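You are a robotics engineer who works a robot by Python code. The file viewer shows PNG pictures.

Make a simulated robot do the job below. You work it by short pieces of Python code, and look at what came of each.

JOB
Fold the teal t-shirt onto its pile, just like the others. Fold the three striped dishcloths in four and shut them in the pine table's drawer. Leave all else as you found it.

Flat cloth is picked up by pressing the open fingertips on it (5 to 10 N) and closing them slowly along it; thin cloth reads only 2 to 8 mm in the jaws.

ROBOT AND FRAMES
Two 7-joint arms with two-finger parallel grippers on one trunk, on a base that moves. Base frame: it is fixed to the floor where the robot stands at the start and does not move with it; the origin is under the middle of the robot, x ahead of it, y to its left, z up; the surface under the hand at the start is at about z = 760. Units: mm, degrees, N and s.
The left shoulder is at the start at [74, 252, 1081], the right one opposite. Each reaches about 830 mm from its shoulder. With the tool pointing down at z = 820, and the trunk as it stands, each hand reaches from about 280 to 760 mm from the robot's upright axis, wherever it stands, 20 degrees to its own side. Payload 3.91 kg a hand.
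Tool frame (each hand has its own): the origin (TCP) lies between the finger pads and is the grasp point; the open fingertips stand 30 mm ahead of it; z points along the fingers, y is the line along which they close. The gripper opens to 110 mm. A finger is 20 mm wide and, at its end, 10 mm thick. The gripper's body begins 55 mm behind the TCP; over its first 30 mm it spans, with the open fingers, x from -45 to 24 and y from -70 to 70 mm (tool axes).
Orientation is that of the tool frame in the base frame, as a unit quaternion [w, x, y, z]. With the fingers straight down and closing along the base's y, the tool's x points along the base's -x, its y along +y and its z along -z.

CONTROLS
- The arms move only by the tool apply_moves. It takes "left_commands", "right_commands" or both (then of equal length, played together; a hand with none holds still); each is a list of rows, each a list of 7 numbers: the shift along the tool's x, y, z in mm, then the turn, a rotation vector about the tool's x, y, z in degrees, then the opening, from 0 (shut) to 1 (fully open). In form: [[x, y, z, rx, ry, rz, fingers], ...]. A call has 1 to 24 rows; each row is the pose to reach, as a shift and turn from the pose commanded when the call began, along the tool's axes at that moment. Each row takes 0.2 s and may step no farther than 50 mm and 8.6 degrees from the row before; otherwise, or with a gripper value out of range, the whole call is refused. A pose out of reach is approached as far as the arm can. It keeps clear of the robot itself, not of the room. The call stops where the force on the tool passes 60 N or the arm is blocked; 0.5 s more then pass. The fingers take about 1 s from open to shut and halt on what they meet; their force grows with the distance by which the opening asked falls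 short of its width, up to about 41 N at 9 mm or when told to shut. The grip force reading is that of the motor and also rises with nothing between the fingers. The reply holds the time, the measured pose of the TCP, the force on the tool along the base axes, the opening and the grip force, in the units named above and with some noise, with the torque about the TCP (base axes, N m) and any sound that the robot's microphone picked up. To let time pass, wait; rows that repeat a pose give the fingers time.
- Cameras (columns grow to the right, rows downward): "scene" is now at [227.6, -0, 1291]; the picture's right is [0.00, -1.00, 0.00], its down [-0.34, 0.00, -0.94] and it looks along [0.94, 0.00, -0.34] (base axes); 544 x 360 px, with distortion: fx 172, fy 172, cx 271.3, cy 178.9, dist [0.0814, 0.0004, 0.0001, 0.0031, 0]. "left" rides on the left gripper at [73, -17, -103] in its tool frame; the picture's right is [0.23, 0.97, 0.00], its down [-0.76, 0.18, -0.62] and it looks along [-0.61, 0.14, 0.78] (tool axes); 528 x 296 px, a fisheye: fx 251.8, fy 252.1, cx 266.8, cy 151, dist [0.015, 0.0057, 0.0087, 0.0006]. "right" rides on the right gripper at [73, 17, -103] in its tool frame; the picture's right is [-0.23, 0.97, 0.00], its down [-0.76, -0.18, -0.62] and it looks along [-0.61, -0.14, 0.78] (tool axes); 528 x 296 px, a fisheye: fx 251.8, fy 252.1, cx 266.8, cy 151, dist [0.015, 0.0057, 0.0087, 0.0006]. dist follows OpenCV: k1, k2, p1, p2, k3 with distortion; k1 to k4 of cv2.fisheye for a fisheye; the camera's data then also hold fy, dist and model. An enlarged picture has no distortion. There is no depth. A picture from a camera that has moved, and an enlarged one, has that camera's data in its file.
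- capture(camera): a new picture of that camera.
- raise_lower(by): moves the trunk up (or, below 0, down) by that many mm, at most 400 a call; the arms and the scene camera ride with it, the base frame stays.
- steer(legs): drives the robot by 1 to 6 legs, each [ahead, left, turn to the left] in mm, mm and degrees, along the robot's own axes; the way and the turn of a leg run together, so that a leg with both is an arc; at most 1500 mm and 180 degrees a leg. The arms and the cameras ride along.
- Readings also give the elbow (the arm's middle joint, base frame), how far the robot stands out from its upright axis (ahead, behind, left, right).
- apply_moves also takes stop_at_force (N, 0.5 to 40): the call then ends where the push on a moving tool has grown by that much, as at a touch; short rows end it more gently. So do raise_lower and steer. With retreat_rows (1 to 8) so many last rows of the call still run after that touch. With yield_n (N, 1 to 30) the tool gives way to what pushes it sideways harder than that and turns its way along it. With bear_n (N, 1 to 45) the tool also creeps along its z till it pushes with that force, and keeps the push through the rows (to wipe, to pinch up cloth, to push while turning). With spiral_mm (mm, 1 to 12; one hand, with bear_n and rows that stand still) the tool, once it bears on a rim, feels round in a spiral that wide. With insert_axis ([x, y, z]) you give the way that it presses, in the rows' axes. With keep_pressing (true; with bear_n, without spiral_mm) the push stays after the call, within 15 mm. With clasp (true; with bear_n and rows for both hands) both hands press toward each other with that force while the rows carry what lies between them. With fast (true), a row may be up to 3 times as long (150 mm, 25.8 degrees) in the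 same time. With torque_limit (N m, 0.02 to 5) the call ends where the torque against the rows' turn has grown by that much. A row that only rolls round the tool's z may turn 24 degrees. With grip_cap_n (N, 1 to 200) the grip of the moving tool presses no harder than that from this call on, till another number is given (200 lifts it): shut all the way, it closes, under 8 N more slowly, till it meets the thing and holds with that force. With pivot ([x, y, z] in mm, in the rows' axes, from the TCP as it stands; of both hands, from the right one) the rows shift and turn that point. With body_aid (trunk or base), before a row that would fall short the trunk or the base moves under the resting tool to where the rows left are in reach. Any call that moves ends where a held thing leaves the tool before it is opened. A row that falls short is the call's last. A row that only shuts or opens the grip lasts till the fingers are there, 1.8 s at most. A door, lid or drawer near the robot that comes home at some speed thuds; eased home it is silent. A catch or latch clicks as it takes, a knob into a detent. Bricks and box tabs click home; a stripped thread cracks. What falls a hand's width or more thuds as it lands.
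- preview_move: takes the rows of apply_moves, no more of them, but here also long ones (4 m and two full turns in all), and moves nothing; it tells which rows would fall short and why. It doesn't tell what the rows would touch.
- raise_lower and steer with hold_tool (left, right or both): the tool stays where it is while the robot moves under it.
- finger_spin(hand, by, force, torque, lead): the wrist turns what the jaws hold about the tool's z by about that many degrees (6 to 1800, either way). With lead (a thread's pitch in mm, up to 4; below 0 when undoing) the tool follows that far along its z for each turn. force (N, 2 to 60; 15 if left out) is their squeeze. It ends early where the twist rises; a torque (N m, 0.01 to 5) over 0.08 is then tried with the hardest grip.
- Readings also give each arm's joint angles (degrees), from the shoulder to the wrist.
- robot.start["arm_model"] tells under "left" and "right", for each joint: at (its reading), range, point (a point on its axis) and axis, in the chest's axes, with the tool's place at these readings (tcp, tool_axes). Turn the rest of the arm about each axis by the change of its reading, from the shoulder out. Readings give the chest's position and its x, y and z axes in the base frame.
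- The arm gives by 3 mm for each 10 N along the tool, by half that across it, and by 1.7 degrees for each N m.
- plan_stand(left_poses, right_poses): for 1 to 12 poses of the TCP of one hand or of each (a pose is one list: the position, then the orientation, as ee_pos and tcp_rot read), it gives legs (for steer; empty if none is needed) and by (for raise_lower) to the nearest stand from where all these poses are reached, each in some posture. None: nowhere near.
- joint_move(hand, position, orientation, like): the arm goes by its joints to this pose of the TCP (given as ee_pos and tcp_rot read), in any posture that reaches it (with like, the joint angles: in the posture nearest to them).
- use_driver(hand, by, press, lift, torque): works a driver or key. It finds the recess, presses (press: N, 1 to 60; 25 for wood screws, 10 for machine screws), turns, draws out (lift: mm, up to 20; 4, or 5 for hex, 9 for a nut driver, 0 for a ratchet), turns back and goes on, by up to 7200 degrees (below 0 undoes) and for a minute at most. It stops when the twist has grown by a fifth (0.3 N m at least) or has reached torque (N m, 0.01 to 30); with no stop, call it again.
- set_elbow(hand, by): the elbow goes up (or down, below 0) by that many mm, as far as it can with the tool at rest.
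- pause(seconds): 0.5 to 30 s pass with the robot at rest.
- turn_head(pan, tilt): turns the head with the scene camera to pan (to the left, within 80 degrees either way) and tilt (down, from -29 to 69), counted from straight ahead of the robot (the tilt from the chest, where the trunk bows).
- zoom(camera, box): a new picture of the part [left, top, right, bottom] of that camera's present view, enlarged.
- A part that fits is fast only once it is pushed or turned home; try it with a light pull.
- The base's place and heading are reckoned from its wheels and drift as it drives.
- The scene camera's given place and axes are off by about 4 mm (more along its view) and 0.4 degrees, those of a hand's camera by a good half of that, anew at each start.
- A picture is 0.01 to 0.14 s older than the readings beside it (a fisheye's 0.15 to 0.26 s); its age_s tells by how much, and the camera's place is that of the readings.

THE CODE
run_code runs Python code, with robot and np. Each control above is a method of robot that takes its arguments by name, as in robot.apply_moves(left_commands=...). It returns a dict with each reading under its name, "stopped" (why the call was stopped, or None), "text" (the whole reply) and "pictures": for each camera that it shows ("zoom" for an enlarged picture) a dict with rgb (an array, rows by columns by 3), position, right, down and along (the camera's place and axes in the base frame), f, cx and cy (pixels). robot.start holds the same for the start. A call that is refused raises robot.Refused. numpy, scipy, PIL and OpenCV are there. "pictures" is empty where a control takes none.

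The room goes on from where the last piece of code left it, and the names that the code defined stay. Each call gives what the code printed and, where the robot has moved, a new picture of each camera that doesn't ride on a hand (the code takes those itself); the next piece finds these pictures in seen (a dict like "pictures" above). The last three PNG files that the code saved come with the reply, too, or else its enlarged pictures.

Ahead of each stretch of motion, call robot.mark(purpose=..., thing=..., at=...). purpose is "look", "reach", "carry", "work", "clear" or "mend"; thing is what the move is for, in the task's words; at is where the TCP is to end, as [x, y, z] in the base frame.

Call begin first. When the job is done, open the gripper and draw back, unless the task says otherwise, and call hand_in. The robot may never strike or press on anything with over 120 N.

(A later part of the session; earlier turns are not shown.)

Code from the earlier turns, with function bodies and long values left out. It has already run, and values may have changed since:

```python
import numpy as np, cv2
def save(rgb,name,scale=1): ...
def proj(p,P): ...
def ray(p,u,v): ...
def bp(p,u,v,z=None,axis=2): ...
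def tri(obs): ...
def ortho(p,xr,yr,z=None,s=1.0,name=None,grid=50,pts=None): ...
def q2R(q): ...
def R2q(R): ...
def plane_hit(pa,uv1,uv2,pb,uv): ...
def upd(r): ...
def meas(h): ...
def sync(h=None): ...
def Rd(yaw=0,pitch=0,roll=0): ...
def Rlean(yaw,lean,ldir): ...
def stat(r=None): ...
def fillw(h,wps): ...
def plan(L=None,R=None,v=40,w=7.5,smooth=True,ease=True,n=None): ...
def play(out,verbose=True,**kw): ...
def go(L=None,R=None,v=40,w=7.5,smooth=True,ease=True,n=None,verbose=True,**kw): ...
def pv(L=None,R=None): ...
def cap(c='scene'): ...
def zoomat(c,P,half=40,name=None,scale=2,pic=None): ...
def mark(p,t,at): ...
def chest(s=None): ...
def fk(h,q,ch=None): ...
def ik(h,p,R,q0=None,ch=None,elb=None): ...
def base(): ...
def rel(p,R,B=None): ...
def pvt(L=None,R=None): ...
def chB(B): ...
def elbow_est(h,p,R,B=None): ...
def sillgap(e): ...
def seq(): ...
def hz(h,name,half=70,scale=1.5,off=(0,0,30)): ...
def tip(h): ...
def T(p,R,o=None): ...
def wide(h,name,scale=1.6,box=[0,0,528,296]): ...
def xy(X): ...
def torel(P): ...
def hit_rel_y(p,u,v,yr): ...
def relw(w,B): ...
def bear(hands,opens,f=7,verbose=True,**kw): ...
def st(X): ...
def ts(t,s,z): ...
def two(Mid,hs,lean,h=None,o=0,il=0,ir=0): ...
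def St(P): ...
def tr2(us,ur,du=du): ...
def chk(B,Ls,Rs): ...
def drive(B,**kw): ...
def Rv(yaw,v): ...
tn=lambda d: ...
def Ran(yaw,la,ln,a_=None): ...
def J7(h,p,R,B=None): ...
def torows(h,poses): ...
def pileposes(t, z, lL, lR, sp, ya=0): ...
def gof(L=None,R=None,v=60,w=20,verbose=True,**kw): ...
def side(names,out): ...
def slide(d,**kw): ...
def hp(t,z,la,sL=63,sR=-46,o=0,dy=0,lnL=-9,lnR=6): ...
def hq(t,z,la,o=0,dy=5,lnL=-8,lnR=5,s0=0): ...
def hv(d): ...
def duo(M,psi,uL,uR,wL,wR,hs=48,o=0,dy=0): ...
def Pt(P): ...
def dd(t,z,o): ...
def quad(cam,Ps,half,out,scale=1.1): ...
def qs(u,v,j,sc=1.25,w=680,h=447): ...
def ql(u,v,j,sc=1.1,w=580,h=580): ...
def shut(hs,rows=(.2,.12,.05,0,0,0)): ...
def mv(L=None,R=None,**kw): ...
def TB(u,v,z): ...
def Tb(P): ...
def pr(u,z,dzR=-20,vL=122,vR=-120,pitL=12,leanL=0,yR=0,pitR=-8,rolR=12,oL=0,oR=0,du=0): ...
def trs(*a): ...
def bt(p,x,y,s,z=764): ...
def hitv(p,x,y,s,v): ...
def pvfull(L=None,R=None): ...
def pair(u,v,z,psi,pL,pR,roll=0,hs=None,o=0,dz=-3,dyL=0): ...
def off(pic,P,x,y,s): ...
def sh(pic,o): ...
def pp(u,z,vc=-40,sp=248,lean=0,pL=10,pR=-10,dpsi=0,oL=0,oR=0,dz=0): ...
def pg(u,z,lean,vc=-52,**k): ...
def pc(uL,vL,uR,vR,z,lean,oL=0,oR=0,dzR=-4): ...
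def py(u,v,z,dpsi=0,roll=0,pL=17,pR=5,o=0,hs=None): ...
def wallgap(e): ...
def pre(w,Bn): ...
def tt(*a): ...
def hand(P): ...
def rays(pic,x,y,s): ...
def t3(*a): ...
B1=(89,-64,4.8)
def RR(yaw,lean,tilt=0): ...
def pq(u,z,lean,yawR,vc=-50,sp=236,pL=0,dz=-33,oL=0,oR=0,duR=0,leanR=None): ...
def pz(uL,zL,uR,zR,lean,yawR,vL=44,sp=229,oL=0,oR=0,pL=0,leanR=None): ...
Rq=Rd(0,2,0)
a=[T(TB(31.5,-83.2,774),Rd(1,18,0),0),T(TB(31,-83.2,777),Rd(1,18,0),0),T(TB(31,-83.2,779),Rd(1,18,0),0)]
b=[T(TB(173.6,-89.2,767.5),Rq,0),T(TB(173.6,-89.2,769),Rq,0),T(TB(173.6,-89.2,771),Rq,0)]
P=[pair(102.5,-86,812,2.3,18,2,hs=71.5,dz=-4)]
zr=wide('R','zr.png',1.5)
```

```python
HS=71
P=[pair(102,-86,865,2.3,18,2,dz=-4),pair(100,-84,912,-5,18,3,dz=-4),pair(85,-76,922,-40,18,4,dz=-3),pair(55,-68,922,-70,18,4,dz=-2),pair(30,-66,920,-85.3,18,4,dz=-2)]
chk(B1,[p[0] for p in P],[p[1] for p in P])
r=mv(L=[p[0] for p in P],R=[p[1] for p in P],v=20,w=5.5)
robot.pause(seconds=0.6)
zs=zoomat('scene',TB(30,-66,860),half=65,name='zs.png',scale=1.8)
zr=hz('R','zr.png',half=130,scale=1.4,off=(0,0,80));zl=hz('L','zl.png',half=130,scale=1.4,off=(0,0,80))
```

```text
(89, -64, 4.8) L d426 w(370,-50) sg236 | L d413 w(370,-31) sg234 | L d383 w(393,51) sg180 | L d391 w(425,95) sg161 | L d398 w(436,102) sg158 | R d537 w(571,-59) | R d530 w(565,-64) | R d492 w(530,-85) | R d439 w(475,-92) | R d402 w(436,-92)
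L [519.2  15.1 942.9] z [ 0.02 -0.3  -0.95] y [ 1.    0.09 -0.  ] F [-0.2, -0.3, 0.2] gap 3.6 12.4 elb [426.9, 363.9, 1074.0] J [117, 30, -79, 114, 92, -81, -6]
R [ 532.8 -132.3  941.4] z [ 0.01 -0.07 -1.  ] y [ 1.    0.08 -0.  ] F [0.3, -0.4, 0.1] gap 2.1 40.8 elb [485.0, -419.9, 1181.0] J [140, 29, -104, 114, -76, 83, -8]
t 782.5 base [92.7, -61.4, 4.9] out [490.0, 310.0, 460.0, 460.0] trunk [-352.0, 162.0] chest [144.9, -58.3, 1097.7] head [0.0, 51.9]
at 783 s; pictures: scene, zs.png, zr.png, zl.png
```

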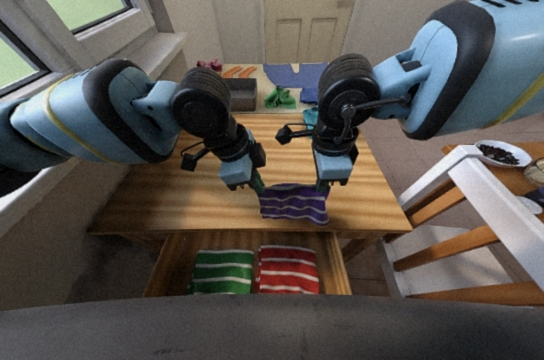

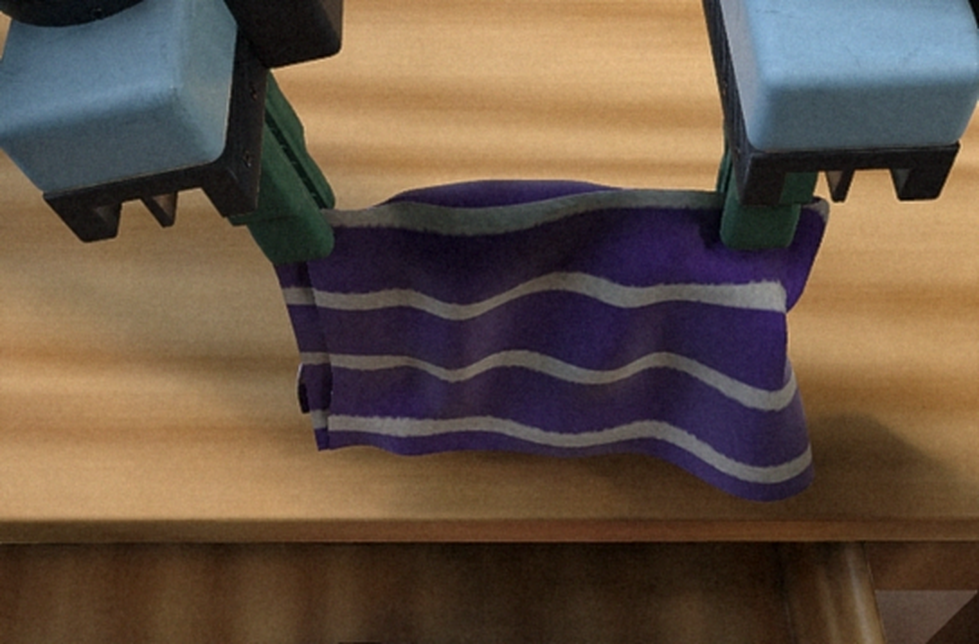

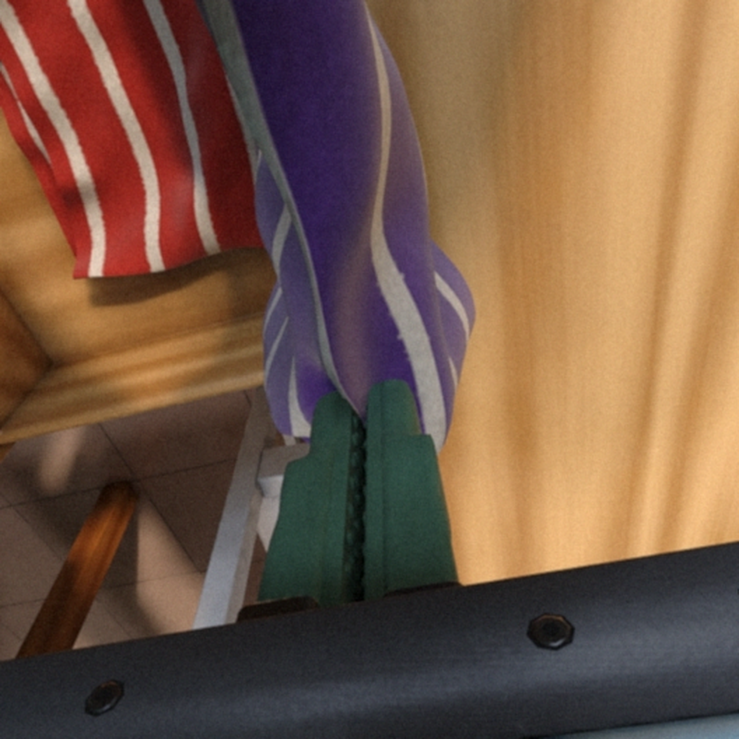

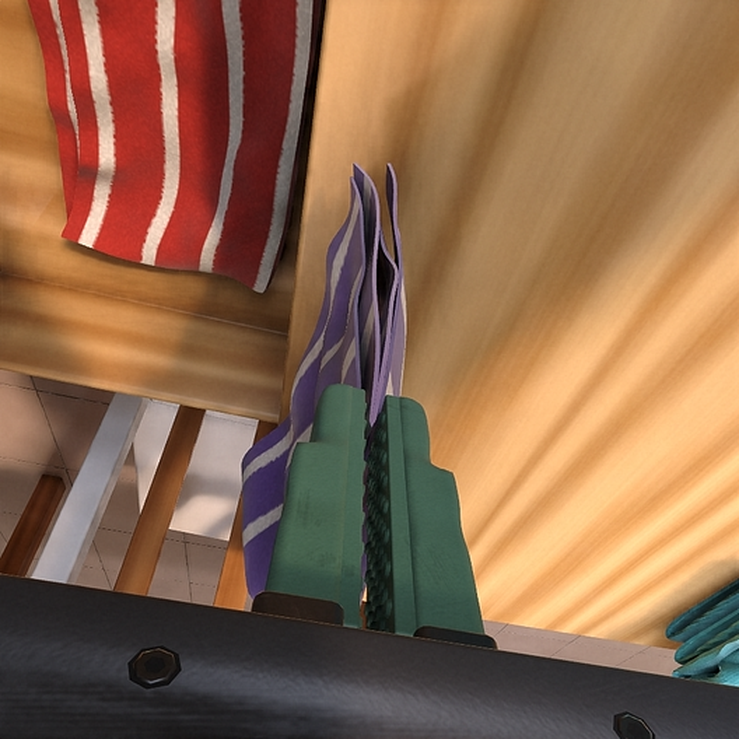

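```python
B2=(-152,-55,5)
VC=-64
path=[(-326,812,0),(-296,800,0),(-268,798,0),(-240,798,0),(-212,780,0),(-190,750,-3),(-172,722,-6),(-152,703,-6),(-124,694,0),(-92,688,9),(-60,682,18)]
PP=[py(u,VC,z,roll=ro,hs=HS+1) for u,z,ro in path]
for (u,z,ro),p in zip(path,PP):
    e,d=elbow_est('L',p[0][0],p[0][1],B2);e2,d2=elbow_est('R',p[1][0],p[1][1],B2)
    print((u,z),np.round(e),round(d),'sg',round(sillgap(e)),'wg',round(wallgap(e)),'| R',np.round(e2),round(d2))
```

```text
(-326, 812) [ 191.  349. 1048.] 316 sg 101 wg 99 | R [ 241. -443. 1052.] 290
(-296, 800) [ 189.  352. 1042.] 343 sg 94 wg 95 | R [ 239. -445. 1046.] 318
(-268, 798) [ 188.  353. 1041.] 367 sg 94 wg 94 | R [ 239. -444. 1045.] 343
(-240, 798) [ 189.  351. 1042.] 390 sg 95 wg 96 | R [ 241. -441. 1046.] 368
(-212, 780) [ 190.  346. 1033.] 419 sg 91 wg 101 | R [ 242. -435. 1037.] 398
(-190, 750) [ 192.  335. 1017.] 456 sg 88 wg 112 | R [ 244. -423. 1021.] 436
(-172, 722) [ 194.  321. 1002.] 491 sg 92 wg 127 | R [ 246. -409. 1006.] 471
(-152, 703) [196. 309. 993.] 514 sg 100 wg 139 | R [ 247. -397.  997.] 495
(-124, 694) [196. 305. 989.] 522 sg 103 wg 143 | R [ 247. -392.  993.] 503
(-92, 688) [195. 303. 984.] 523 sg 103 wg 145 | R [ 246. -392.  988.] 504
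(-60, 682) [194. 298. 977.] 528 sg 107 wg 150 | R [ 244. -390.  981.] 508
at 783 s; pictures: none, as the robot has not moved
```

```python
mark('carry','purple striped dishcloth, into the drawer',TB(-60,8,682))
drive(B2)
print(np.round(Tb(tip('L'))),np.round(Tb(tip('R'))))
P0=[py(-285,VC,895,hs=HS+1),py(-318,VC,850,hs=HS+1),py(-322,VC,815,hs=HS+1)]
print(pvt(L=[p[0] for p in P0+PP[1:]],R=[p[1] for p in P0+PP[1:]]))
r=mv(L=[p[0] for p in P0],R=[p[1] for p in P0],v=20,w=5)
robot.pause(seconds=0.5)
zs=zoomat('scene',TB(-190,-30,700),half=110,name='zs.png',scale=1.8)
zl=zoomat('left',TB(-270,-40,720),half=130,name='zl.png',scale=1.4)
```

```text
L [275.3  19.9 942.9] z [ 0.02 -0.3  -0.95] y [ 1.    0.09 -0.  ] F [-0.5, -0.3, 0.1] gap 3.6 13.0 elb [182.0, 369.2, 1074.0] J [117, 30, -79, 114, 92, -81, -6]
R [ 288.5 -127.7  942. ] z [ 0.01 -0.07 -1.  ] y [1.   0.08 0.  ] F [0.2, -0.5, 0.1] gap 2.1 40.6 elb [242.0, -415.0, 1180.9] J [140, 29, -104, 114, -76, 83, -7]
t 785.5 base [-154.5, -60.9, 5.3] out [490.0, 310.0, 460.0, 460.0] trunk [-351.0, 163.0] chest [-99.7, -54.8, 1097.7] head [0.0, 51.9]
[-213.   29.  917.] [-212. -113.  915.]
every row is in reach
L [168.6 -11.1 840.8] z [ 0.03 -0.29 -0.96] y [ 1.    0.09 -0.  ] F [-0.2, -0.5, 0.3] gap 3.6 12.6 elb [182.0, 352.0, 1016.0] J [107, 27, -90, 131, 72, -76, 14]
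R [ 181.  -160.   841.4] z [ 0.01 -0.09 -1.  ] y [1.   0.08 0.  ] F [0.0, -0.5, 0.4] gap 2.1 41.0 elb [248.1, -427.0, 1133.2] J [131, 31, -113, 136, -95, 76, 14]
t 788.7 base [-154.8, -60.9, 5.3] out [440.0, 310.0, 440.0, 480.0] trunk [-351.0, 163.0] chest [-99.6, -54.8, 1098.2] head [0.0, 51.9]
at 789 s; pictures: scene, zs.png, zl.png
```

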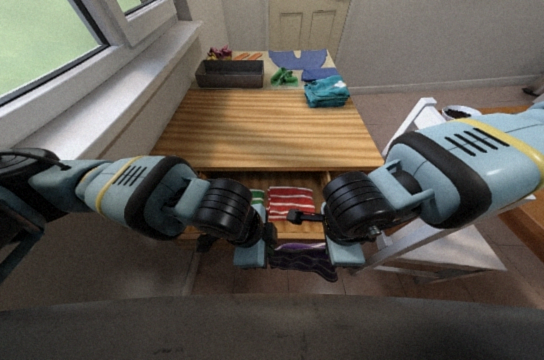

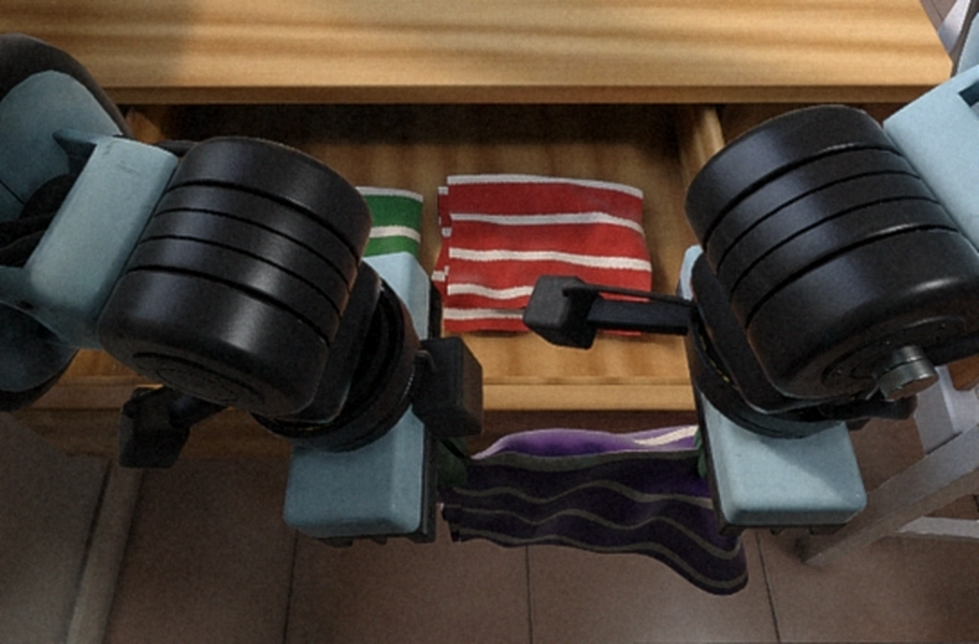

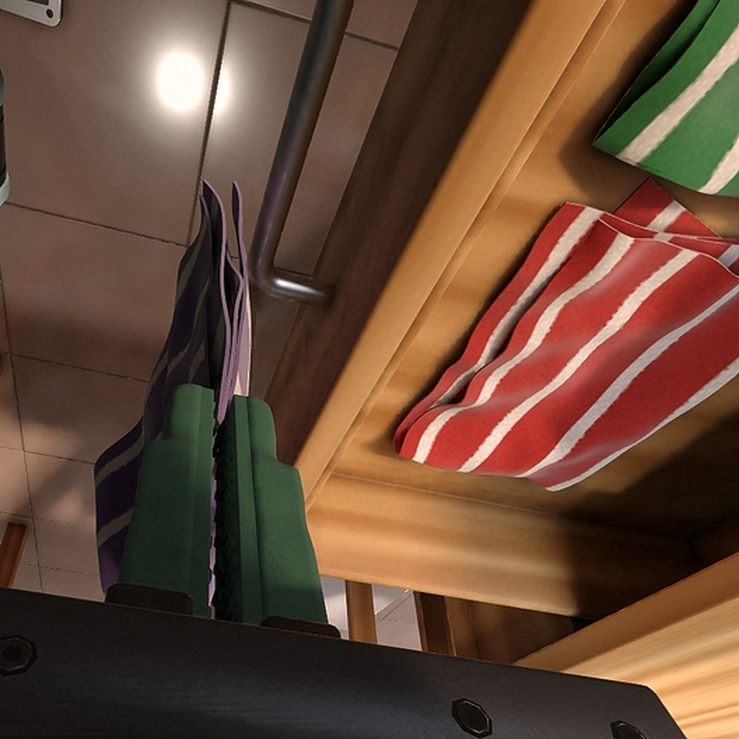

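```python
S=sh(zs,[0,6,0])
print('red',[bt(S,x,y,1.8,z) for x,y,z in ((445,332,642),(650,335,650),(448,176,652),(642,188,655),(432,278,642))])
print('front',[bt(S,x,y,1.8,735) for x,y in ((560,386),(560,408))],'table edge',bt(S,560,86,1.8,762))
print('L red',[bt(zl,x,y,1.4,z) for x,y,z in ((566,202,641),(394,440,650),(553,490,655),(650,178,641))])
for x,y in ((395,440),(470,470),(553,490)): pass
t3((S,642,188,1.8),(zl,553,490,1.4));t3((S,445,332,1.8),(zl,566,202,1.4))
print('L front',[bt(zl,x,y,1.4,735) for x,y in ((455,135),(500,175))])
```

```text
red [array([-166.,   13.,  642.]), array([-170., -154.,  650.]), array([-15.,  13., 652.]), array([ -29., -166.,  655.]), array([-116.,   25.,  642.])]
front [array([-246.,  -66.,  735.]), array([-260.,  -65.,  735.])] table edge [ -0. -81. 762.]
L red [array([-167.,   22.,  641.]), array([-171., -144.,  650.]), array([ -35., -156.,  655.]), array([-139.,   40.,  641.])]
[ -20. -169.  642.] [ 256. -181.  -33.] [0.1, 0.1]
[-154.   14.  618.] [ 353.  -20. -163.] [0.9, 0.9]
L front [array([-269.,   62.,  735.]), array([-250.,   56.,  735.])]
at 789 s; pictures: none, as the robot has not moved
```

```python
VC=-67
path=[(-296,802,0),(-268,798,0),(-240,798,0),(-212,780,0),(-190,750,-3),(-172,722,-6),(-152,703,-6),(-124,694,0),(-92,688,9)]
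PP=[py(u,VC,z,roll=ro,hs=HS+1.5) for u,z,ro in path]
r=mv(L=[p[0] for p in PP],R=[p[1] for p in PP],v=16,w=4,stop_at_force=None) if False else mv(L=[p[0] for p in PP],R=[p[1] for p in PP],v=15,w=4)
robot.pause(seconds=0.5)
zs=zoomat('scene',TB(-150,-60,670),half=65,name='zs.png',scale=1.8)
zl=zoomat('left',TB(-140,-20,665),half=130,name='zl.png',scale=1.4)
zr=zoomat('right',TB(-140,-120,665),half=130,name='zr.png',scale=1.4)
```

```text
L [393.7   5.7 713.5] z [ 0.18 -0.27 -0.94] y [0.98 0.13 0.15] F [-0.6, -0.4, 0.9] gap 3.6 12.0 elb [189.0, 303.0, 970.0] J [99, 18, -93, 81, 69, -58, -22]
R [ 405.8 -144.2  714.3] z [ 0.16 -0.07 -0.98] y [0.98 0.1  0.16] F [0.1, -0.4, 0.3] gap 2.1 41.1 elb [265.9, -374.1, 1056.0] J [117, 21, -119, 87, -103, 61, -17]
t 794.1 base [-154.8, -60.9, 5.3] out [600.0, 310.0, 390.0, 430.0] trunk [-351.0, 163.0] chest [-99.6, -54.7, 1097.8] head [0.0, 51.9]
at 795 s; pictures: scene, zs.png, zl.png, zr.png
```

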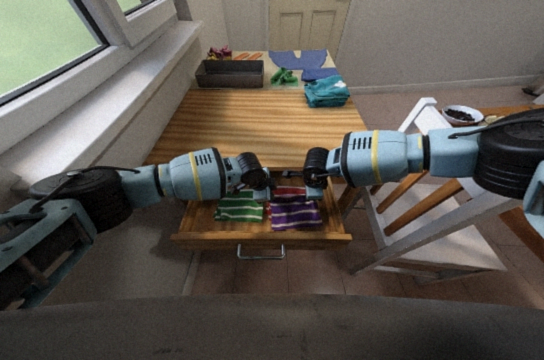

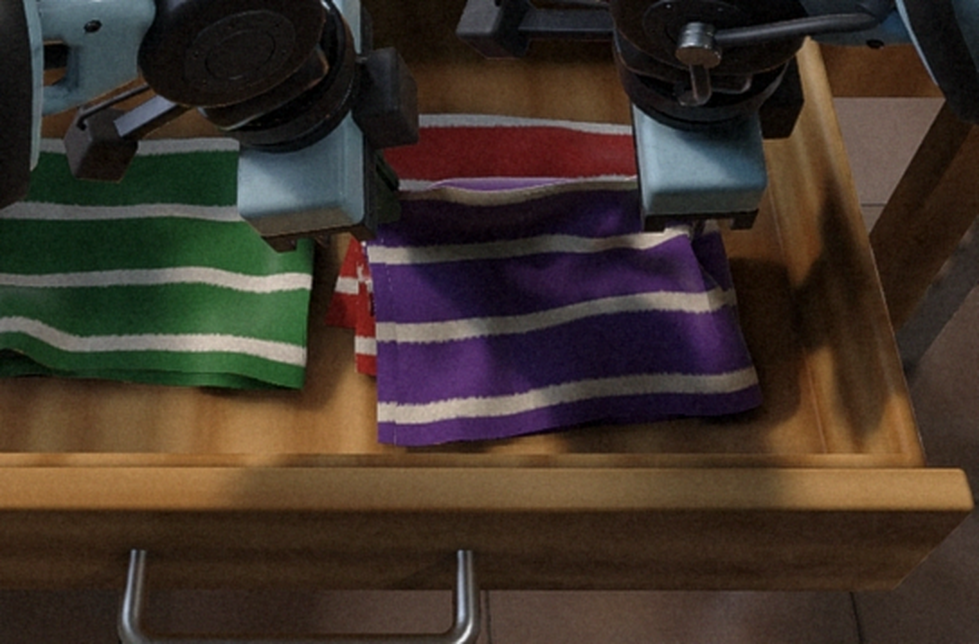

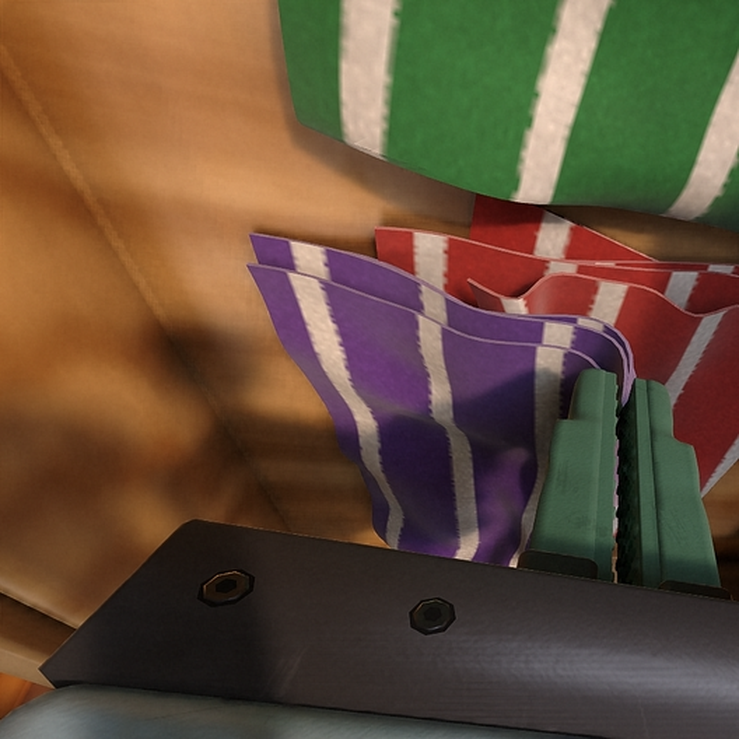

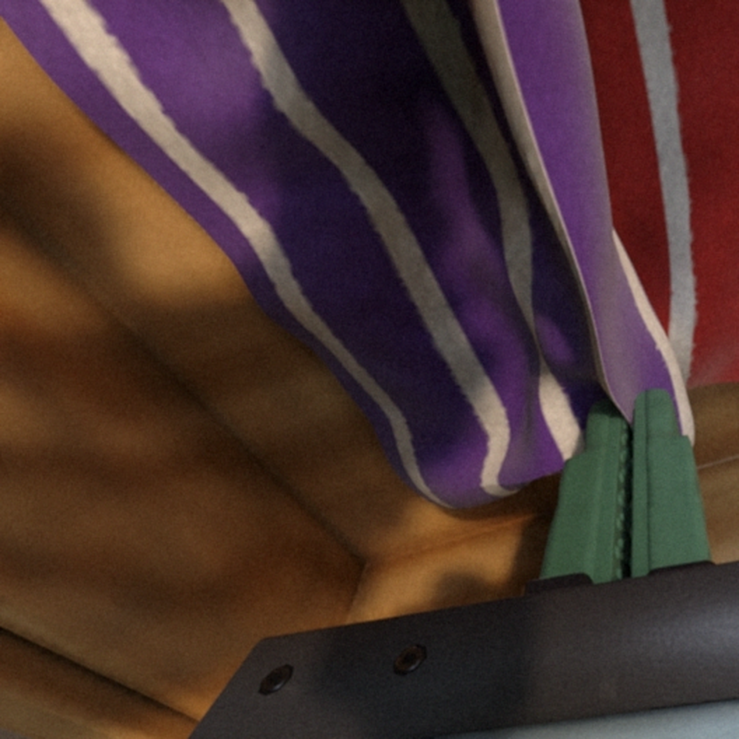

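```python
zl2=zoomat('left',TB(-140,8,655),half=45,name='zl2.png',scale=1.5)
zs2=zoomat('scene',TB(-140,10,655),half=18,name='zs2.png',scale=1.8)
S=sh(zs,[0,6,0])
print([bt(S,x,y,1.8,z) for x,y,z in ((379,442,645),(760,406,650),(358,375,641))])
print([bt(zl,x,y,1.4,z) for x,y,z in ((250,235,645),(247,265,648),(376,228,641),(470,280,655),(470,280,648))])
```

```text
[array([-199.,    2.,  645.]), array([-181., -181.,  650.]), array([-163.,   13.,  641.])]
[array([-198.,   10.,  645.]), array([-200.,    2.,  648.]), array([-165.,   17.,  641.]), array([-138.,   16.,  655.]), array([-138.,   10.,  648.])]
at 795 s; pictures: zl2.png, zs2.png
```

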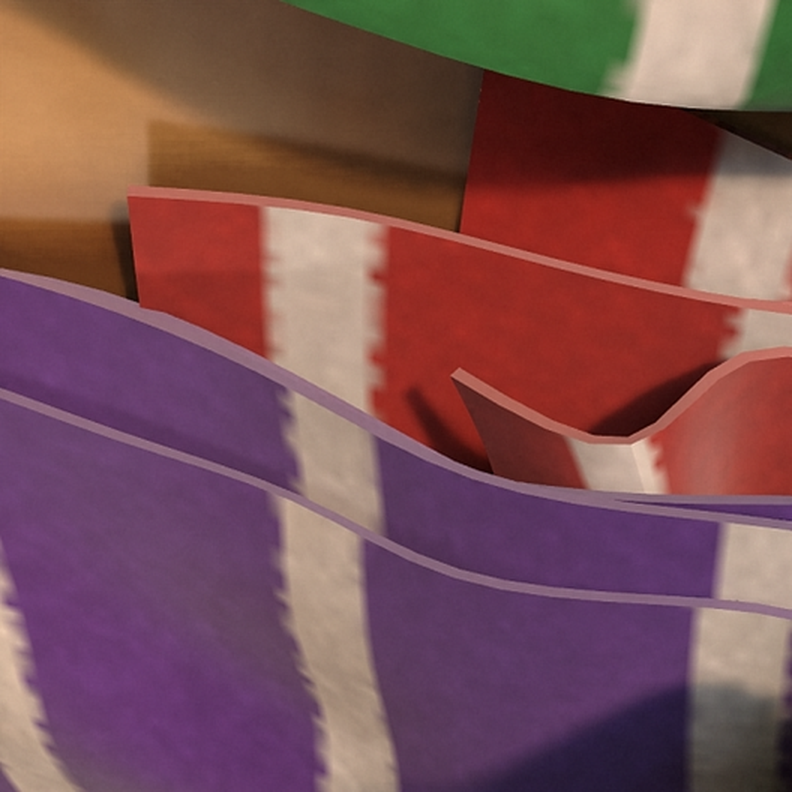

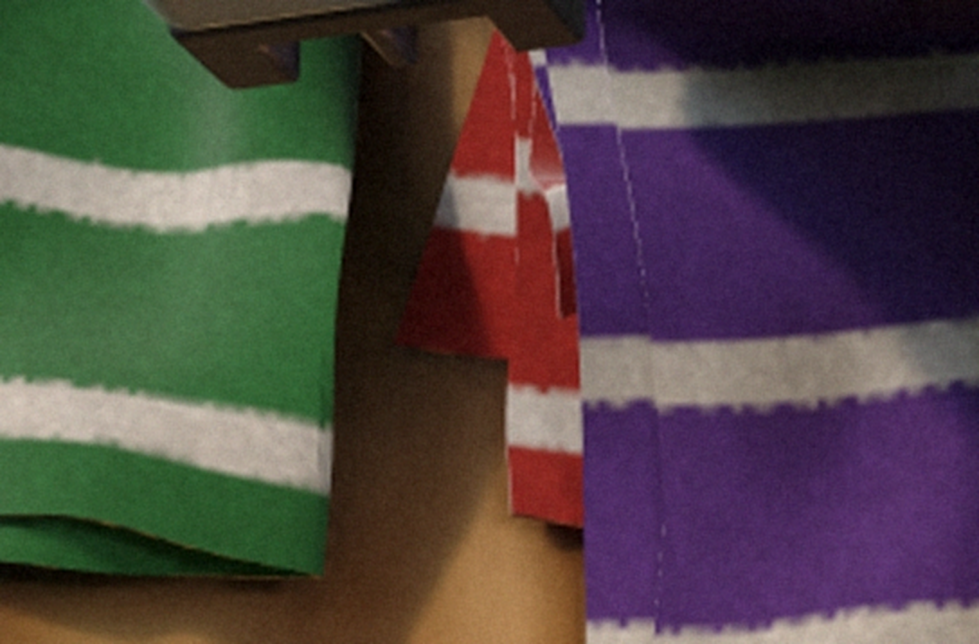

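```python
path=[(-82,698,10,-1),(-68,695,14,-3),(-63,680,18,-4)]
PP=[py(u,VC+2,z,roll=ro,dpsi=dp,hs=HS+1.5) for u,z,ro,dp in path]
r=mv(L=[p[0] for p in PP],R=[p[1] for p in PP],v=8,w=3)
zl=zoomat('left',TB(-110,0,665),half=130,name='zl.png',scale=1.4)
zr=zoomat('right',TB(-100,-140,665),half=130,name='zr.png',scale=1.4)
zs=zoomat('scene',TB(-130,-60,670),half=60,name='zs.png',scale=1.8)
```

```text
L [424.    9.5 704.5] z [ 0.31 -0.28 -0.91] y [0.95 0.1  0.3 ] F [-0.6, -0.4, 0.4] gap 3.6 12.3 elb [187.0, 299.9, 963.0] J [98, 18, -94, 78, 62, -52, -23]
R [ 426.1 -140.4  705.2] z [ 0.31 -0.08 -0.95] y [0.95 0.05 0.31] F [0.0, -0.2, 0.6] gap 2.1 40.8 elb [266.9, -367.1, 1048.9] J [116, 20, -120, 87, -114, 59, -6]
t 796.6 base [-154.8, -60.9, 5.3] out [620.0, 310.0, 390.0, 420.0] trunk [-351.0, 163.0] chest [-99.5, -54.8, 1097.8] head [0.0, 51.9]
at 797 s; pictures: scene, zl.png, zr.png, zs.png
```

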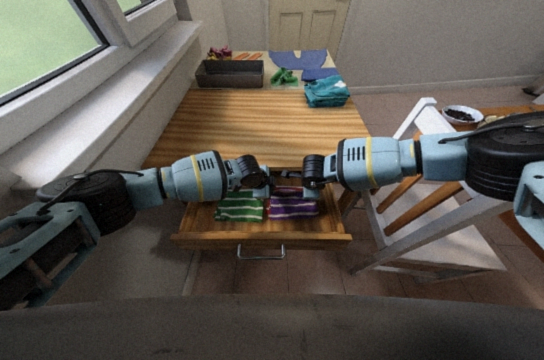

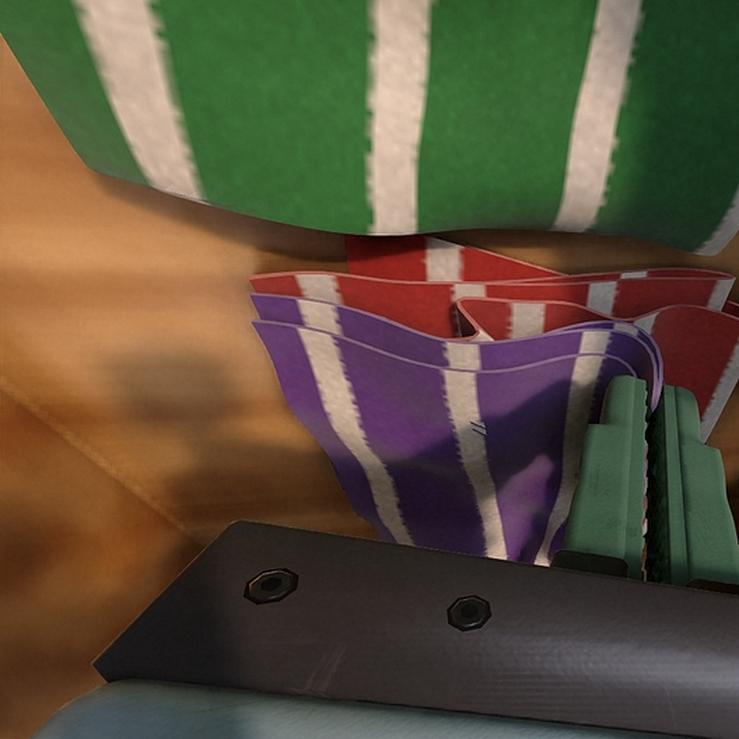

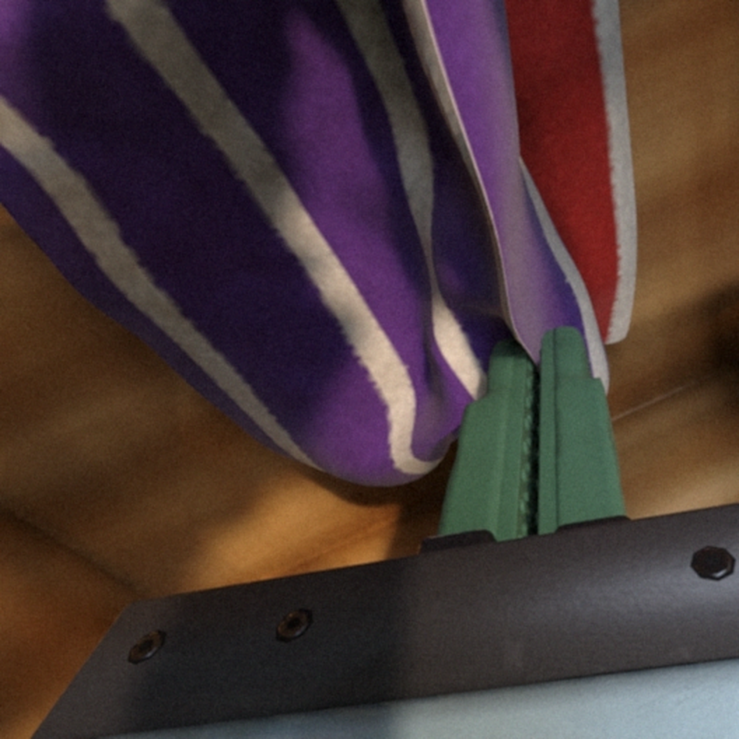

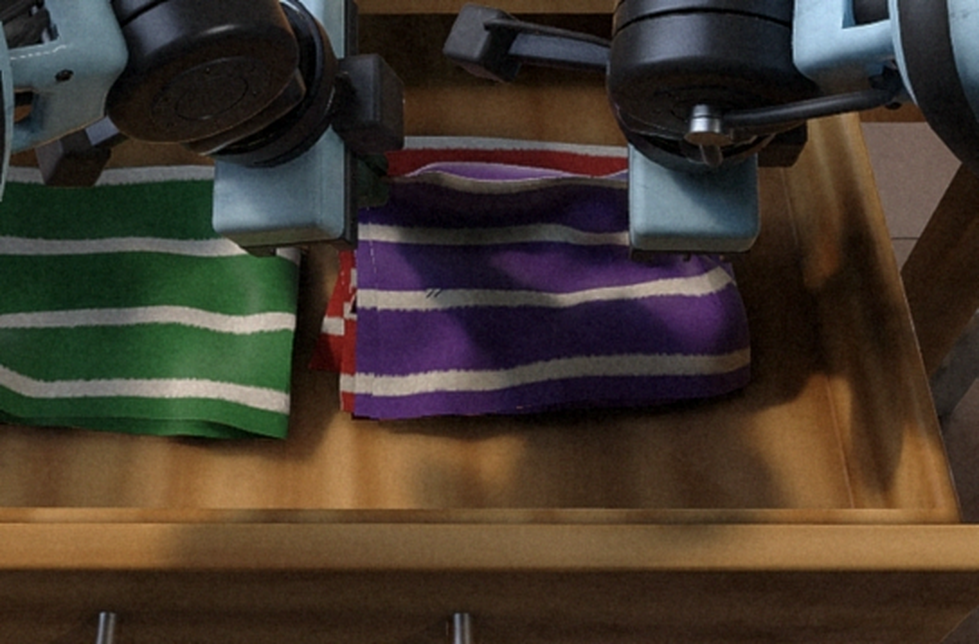

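```python
zl2=zoomat('left',TB(-120,8,658),half=50,name='zl2.png',scale=1.5)
zs2=zoomat('scene',TB(-125,10,655),half=16,name='zs2.png',scale=1.8)
zs3=zoomat('scene',TB(-160,-70,650),half=38,name='zs3.png',scale=1.8)
print([bt(zl,x,y,1.4,z) for x,y,z in ((458,300,655),(478,335,655),(528,298,655),(250,277,641),(730,272,643))])
```

```text
[array([-111.,   25.,  655.]), array([-107.,   13.,  655.]), array([-93.,  27., 655.]), array([-163.,   17.,  641.]), array([-28.,  32., 643.])]
at 797 s; pictures: zl2.png, zs2.png, zs3.png
```

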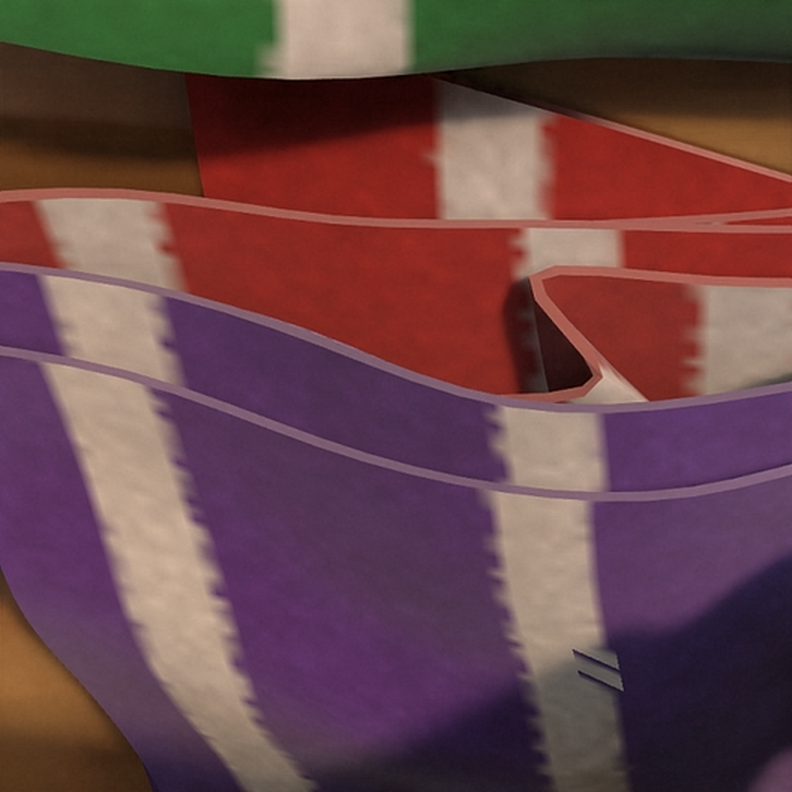

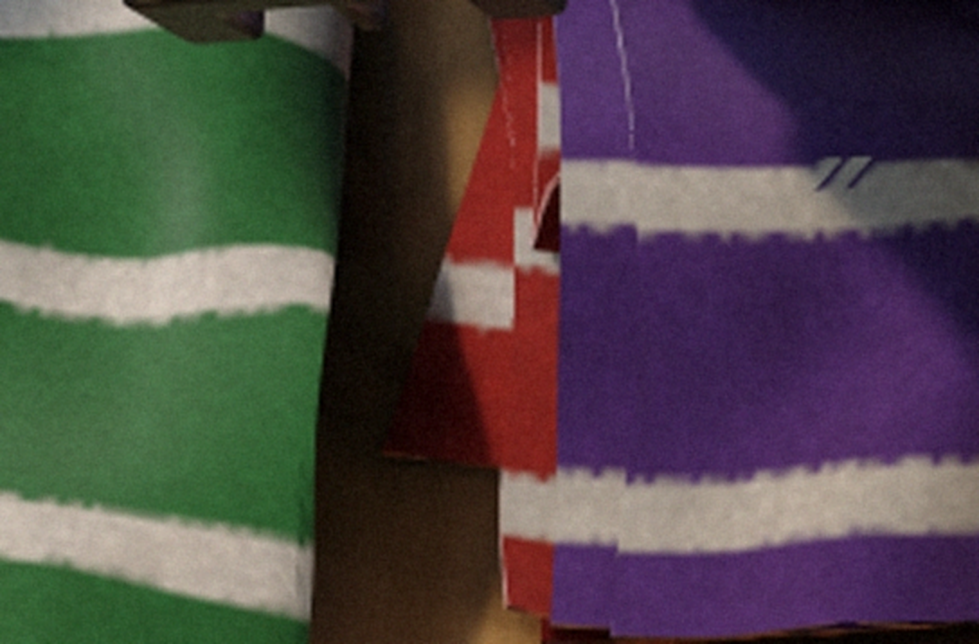

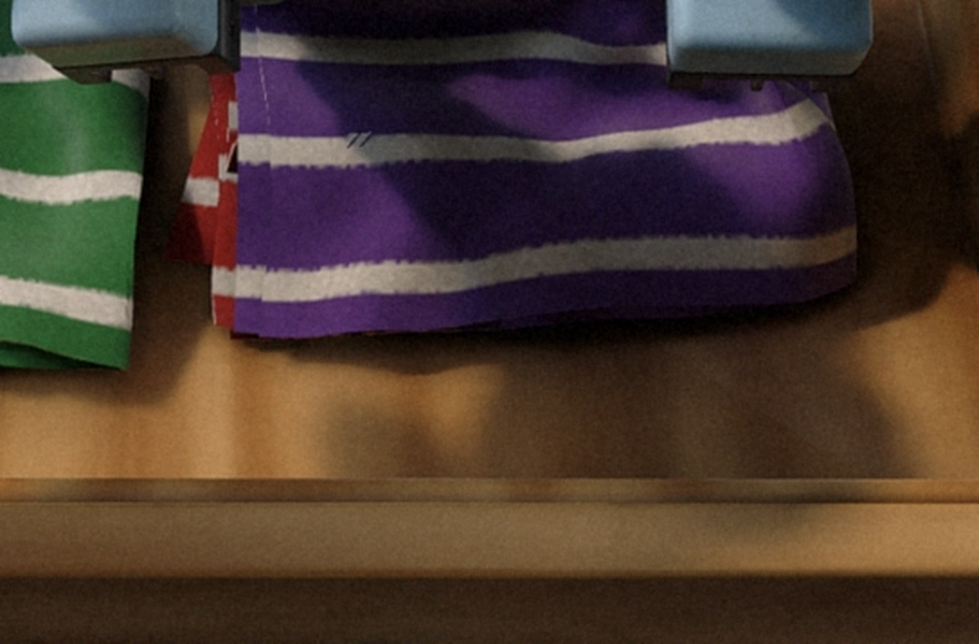

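```python
mark('clear','purple striped dishcloth, let go in the drawer',TB(-72,10,795))
rel=[(-61,678,18,.08),(-56,678,19,.16),(-50,682,21,.24),(-44,692,23,.3),(-41,710,24,.32)]
PP=[py(u,VC+2,z,roll=ro,dpsi=-4,hs=HS+1.5,o=o_) for u,z,ro,o_ in rel]
print(pvt(L=[p[0] for p in PP],R=[p[1] for p in PP]))
play({'L':[p[0] for p in PP],'R':[p[1] for p in PP]},verbose=False)
PP=[py(-45,VC+2,738,roll=22,dpsi=-3,hs=HS+4,o=.32),py(-85,VC+2,800,roll=12,dpsi=0,hs=HS+14,o=.32)]
r=mv(L=[p[0] for p in PP],R=[p[1] for p in PP],v=18,w=5)
robot.pause(seconds=0.5)
zs=zoomat('scene',TB(-100,10,660),half=70,name='zs.png',scale=1.8)
zl=zoomat('left',TB(-100,-20,660),half=120,name='zl.png',scale=1.4)
zr=zoomat('right',TB(-100,-100,660),half=120,name='zr.png',scale=1.4)
```

```text
every row is in reach
L [398.4  20.5 825.1] z [ 0.24 -0.27 -0.93] y [0.97 0.14 0.2 ] F [-0.2, -0.1, 1.0] gap 35.7 0.1 elb [192.9, 335.1, 1026.1] J [109, 24, -89, 93, 73, -66, -18]
R [ 412.3 -154.5  826. ] z [ 0.21 -0.07 -0.97] y [0.97 0.1  0.21] F [0.2, -0.2, 0.5] gap 36.3 0.1 elb [257.1, -406.1, 1122.0] J [129, 27, -115, 97, -98, 68, -17]
t 800.4 base [-154.8, -60.9, 5.3] out [600.0, 310.0, 420.0, 460.0] trunk [-351.0, 163.0] chest [-99.5, -54.6, 1098.4] head [0.0, 51.9]
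at 801 s; pictures: scene, zs.png, zl.png, zr.png
```

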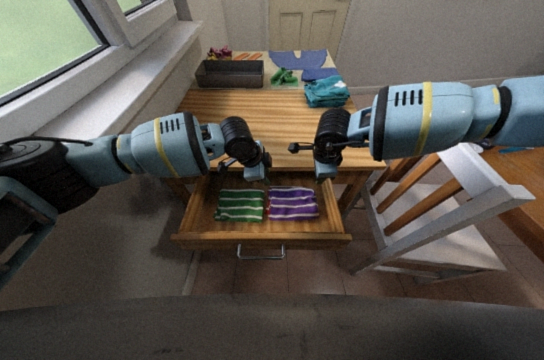

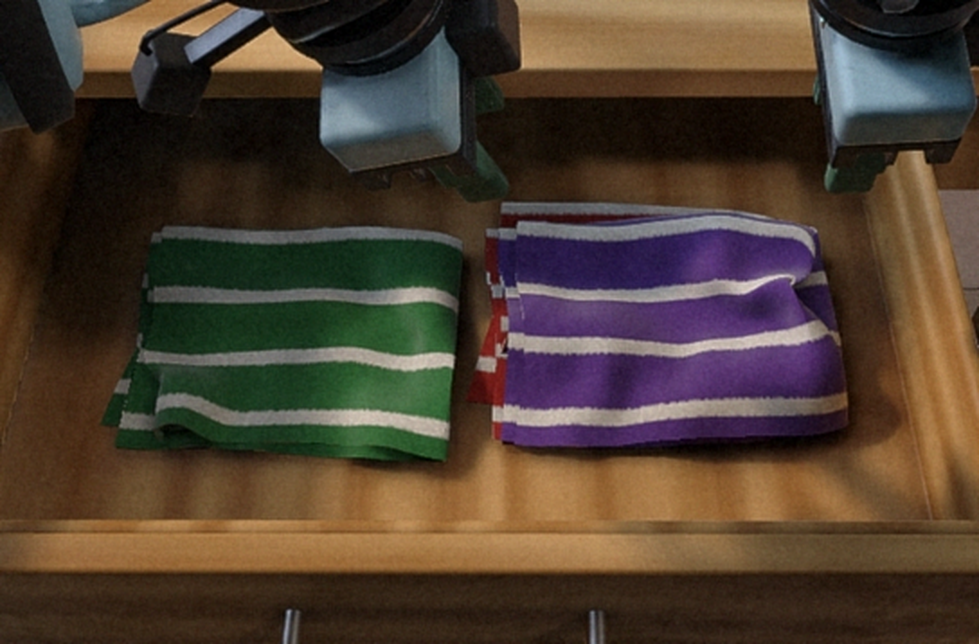

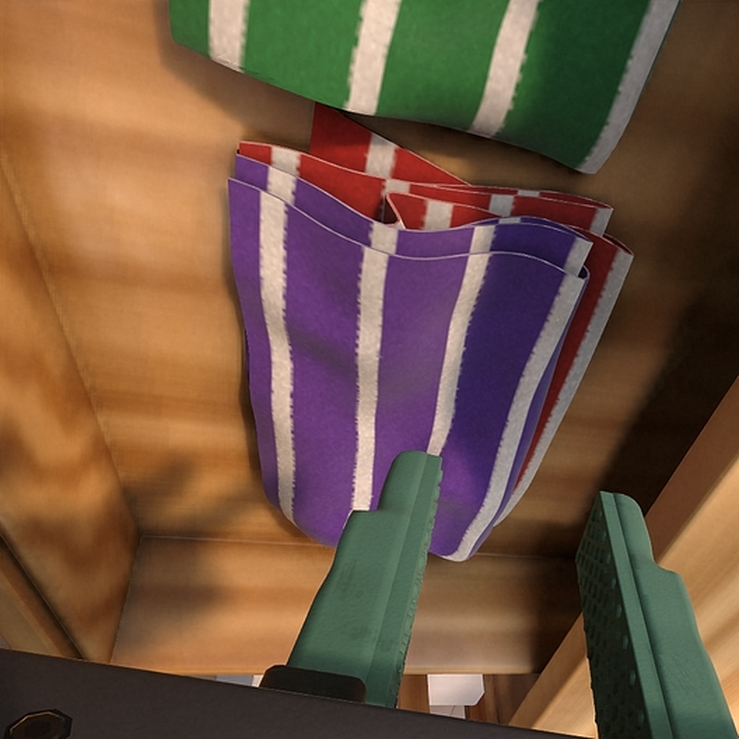

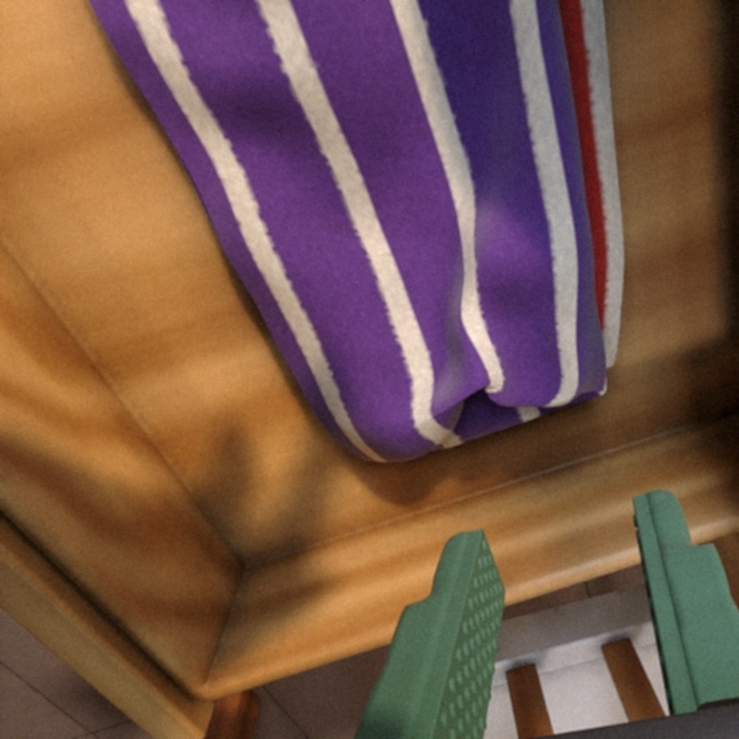

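```python
S=sh(zs,[0,6,0]);Rr=sh(zr,[2,7,1])
t3((S,792,280,1.8),(Rr,493,388,1.4))
t3((S,820,325,1.8),(Rr,425,425,1.4))
t3((S,810,250,1.8),(Rr,563,400,1.4))
t3((S,517,225,1.8),(zl,583,275,1.4))
t3((S,503,440,1.8),(zl,228,178,1.4))
print('handle');zh=zoomat('scene',TB(-295,35,680),half=35,name='zh.png',scale=1.8)
zs2=zoomat('scene',TB(-90,-150,675),half=25,name='zs2.png',scale=1.8)
zr2=zoomat('right',TB(-85,-165,680),half=45,name='zr2.png',scale=1.4)
```

```text
[ -85. -143.  684.] [ 252. -164. -113.] [4.5, 4.5]
[-115. -151.  686.] [ 263. -177. -139.] [7.0, 7.0]
[ -56. -160.  671.] [ 249. -177.  -79.] [3.9, 3.9]
[-29.   4. 654.] [263. -11. -70.] [1.8, 1.8]
[-165.   10.  653.] [ 327.  -25. -189.] [0.9, 0.9]
handle
at 801 s; pictures: zh.png, zs2.png, zr2.png
```

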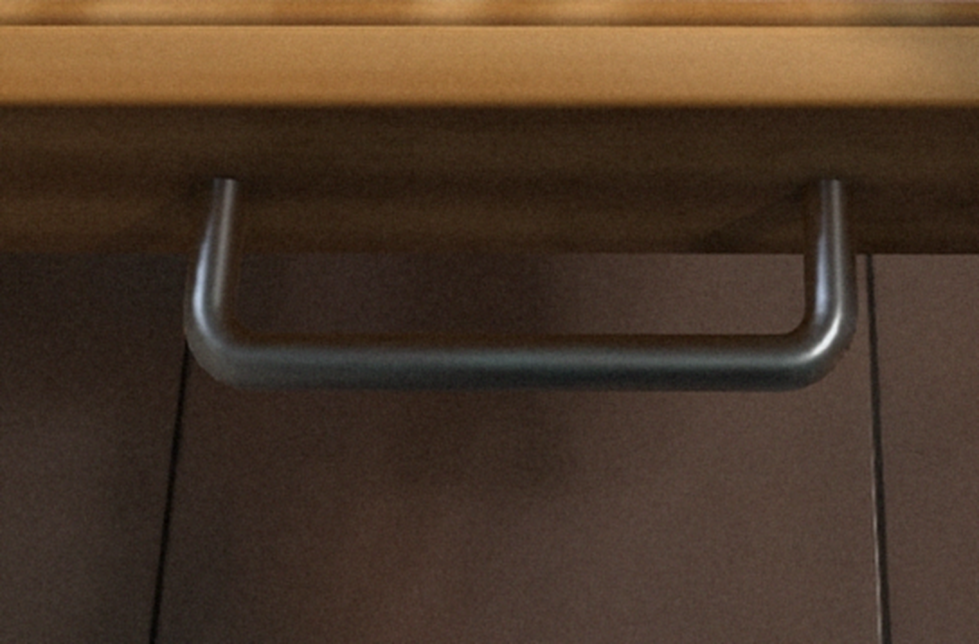

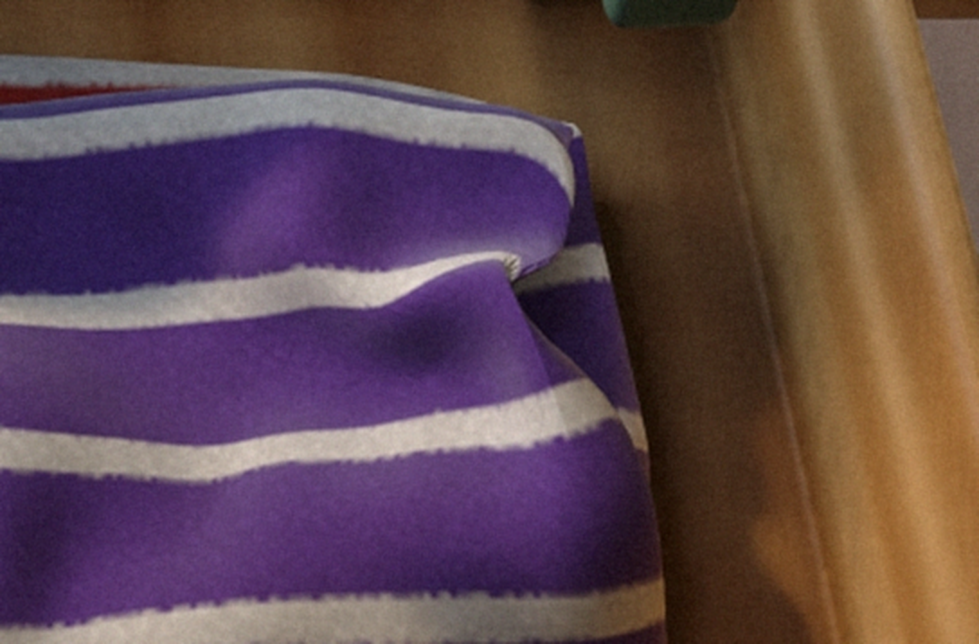

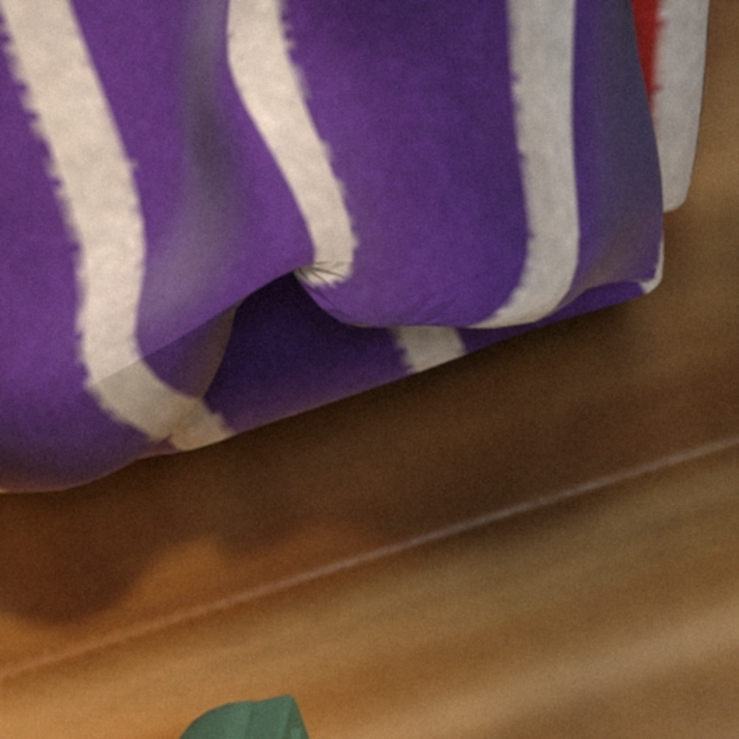

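```python
S2=sh(zs2,[0,6,0]);R2=sh(zr2,[2,7,1])
for off_ in ([0,6,0],[0,0,0]):
    S2=sh(zs2,off_)
    t3((S2,517,268,1.8),(R2,322,272,1.4))
    t3((S2,575,128,1.8),(R2,655,285,1.4))
    t3((S2,607,262,1.8),(R2,440,362,1.4))
    t3((S2,640,430,1.8),(R2,205,440,1.4))
zl2=zoomat('left',TB(-85,-140,680),half=45,name='zl2.png',scale=1.4)
```

```text
[ -85. -143.  684.] [ 252. -165. -112.] [5.0, 5.0]
[ -36. -167.  660.] [ 248. -181.  -55.] [4.8, 4.8]
[ -71. -167.  663.] [ 262. -187.  -87.] [5.0, 5.0]
[-108. -169.  661.] [ 281. -194. -119.] [4.8, 4.8]
[ -84. -147.  681.] [ 254. -169. -110.] [7.8, 7.8]
[ -34. -171.  655.] [ 251. -185.  -51.] [7.5, 7.5]
[ -70. -172.  659.] [ 264. -191.  -84.] [7.7, 7.7]
[-108. -173.  658.] [ 283. -198. -117.] [7.5, 7.5]
at 801 s; pictures: zl2.png
```

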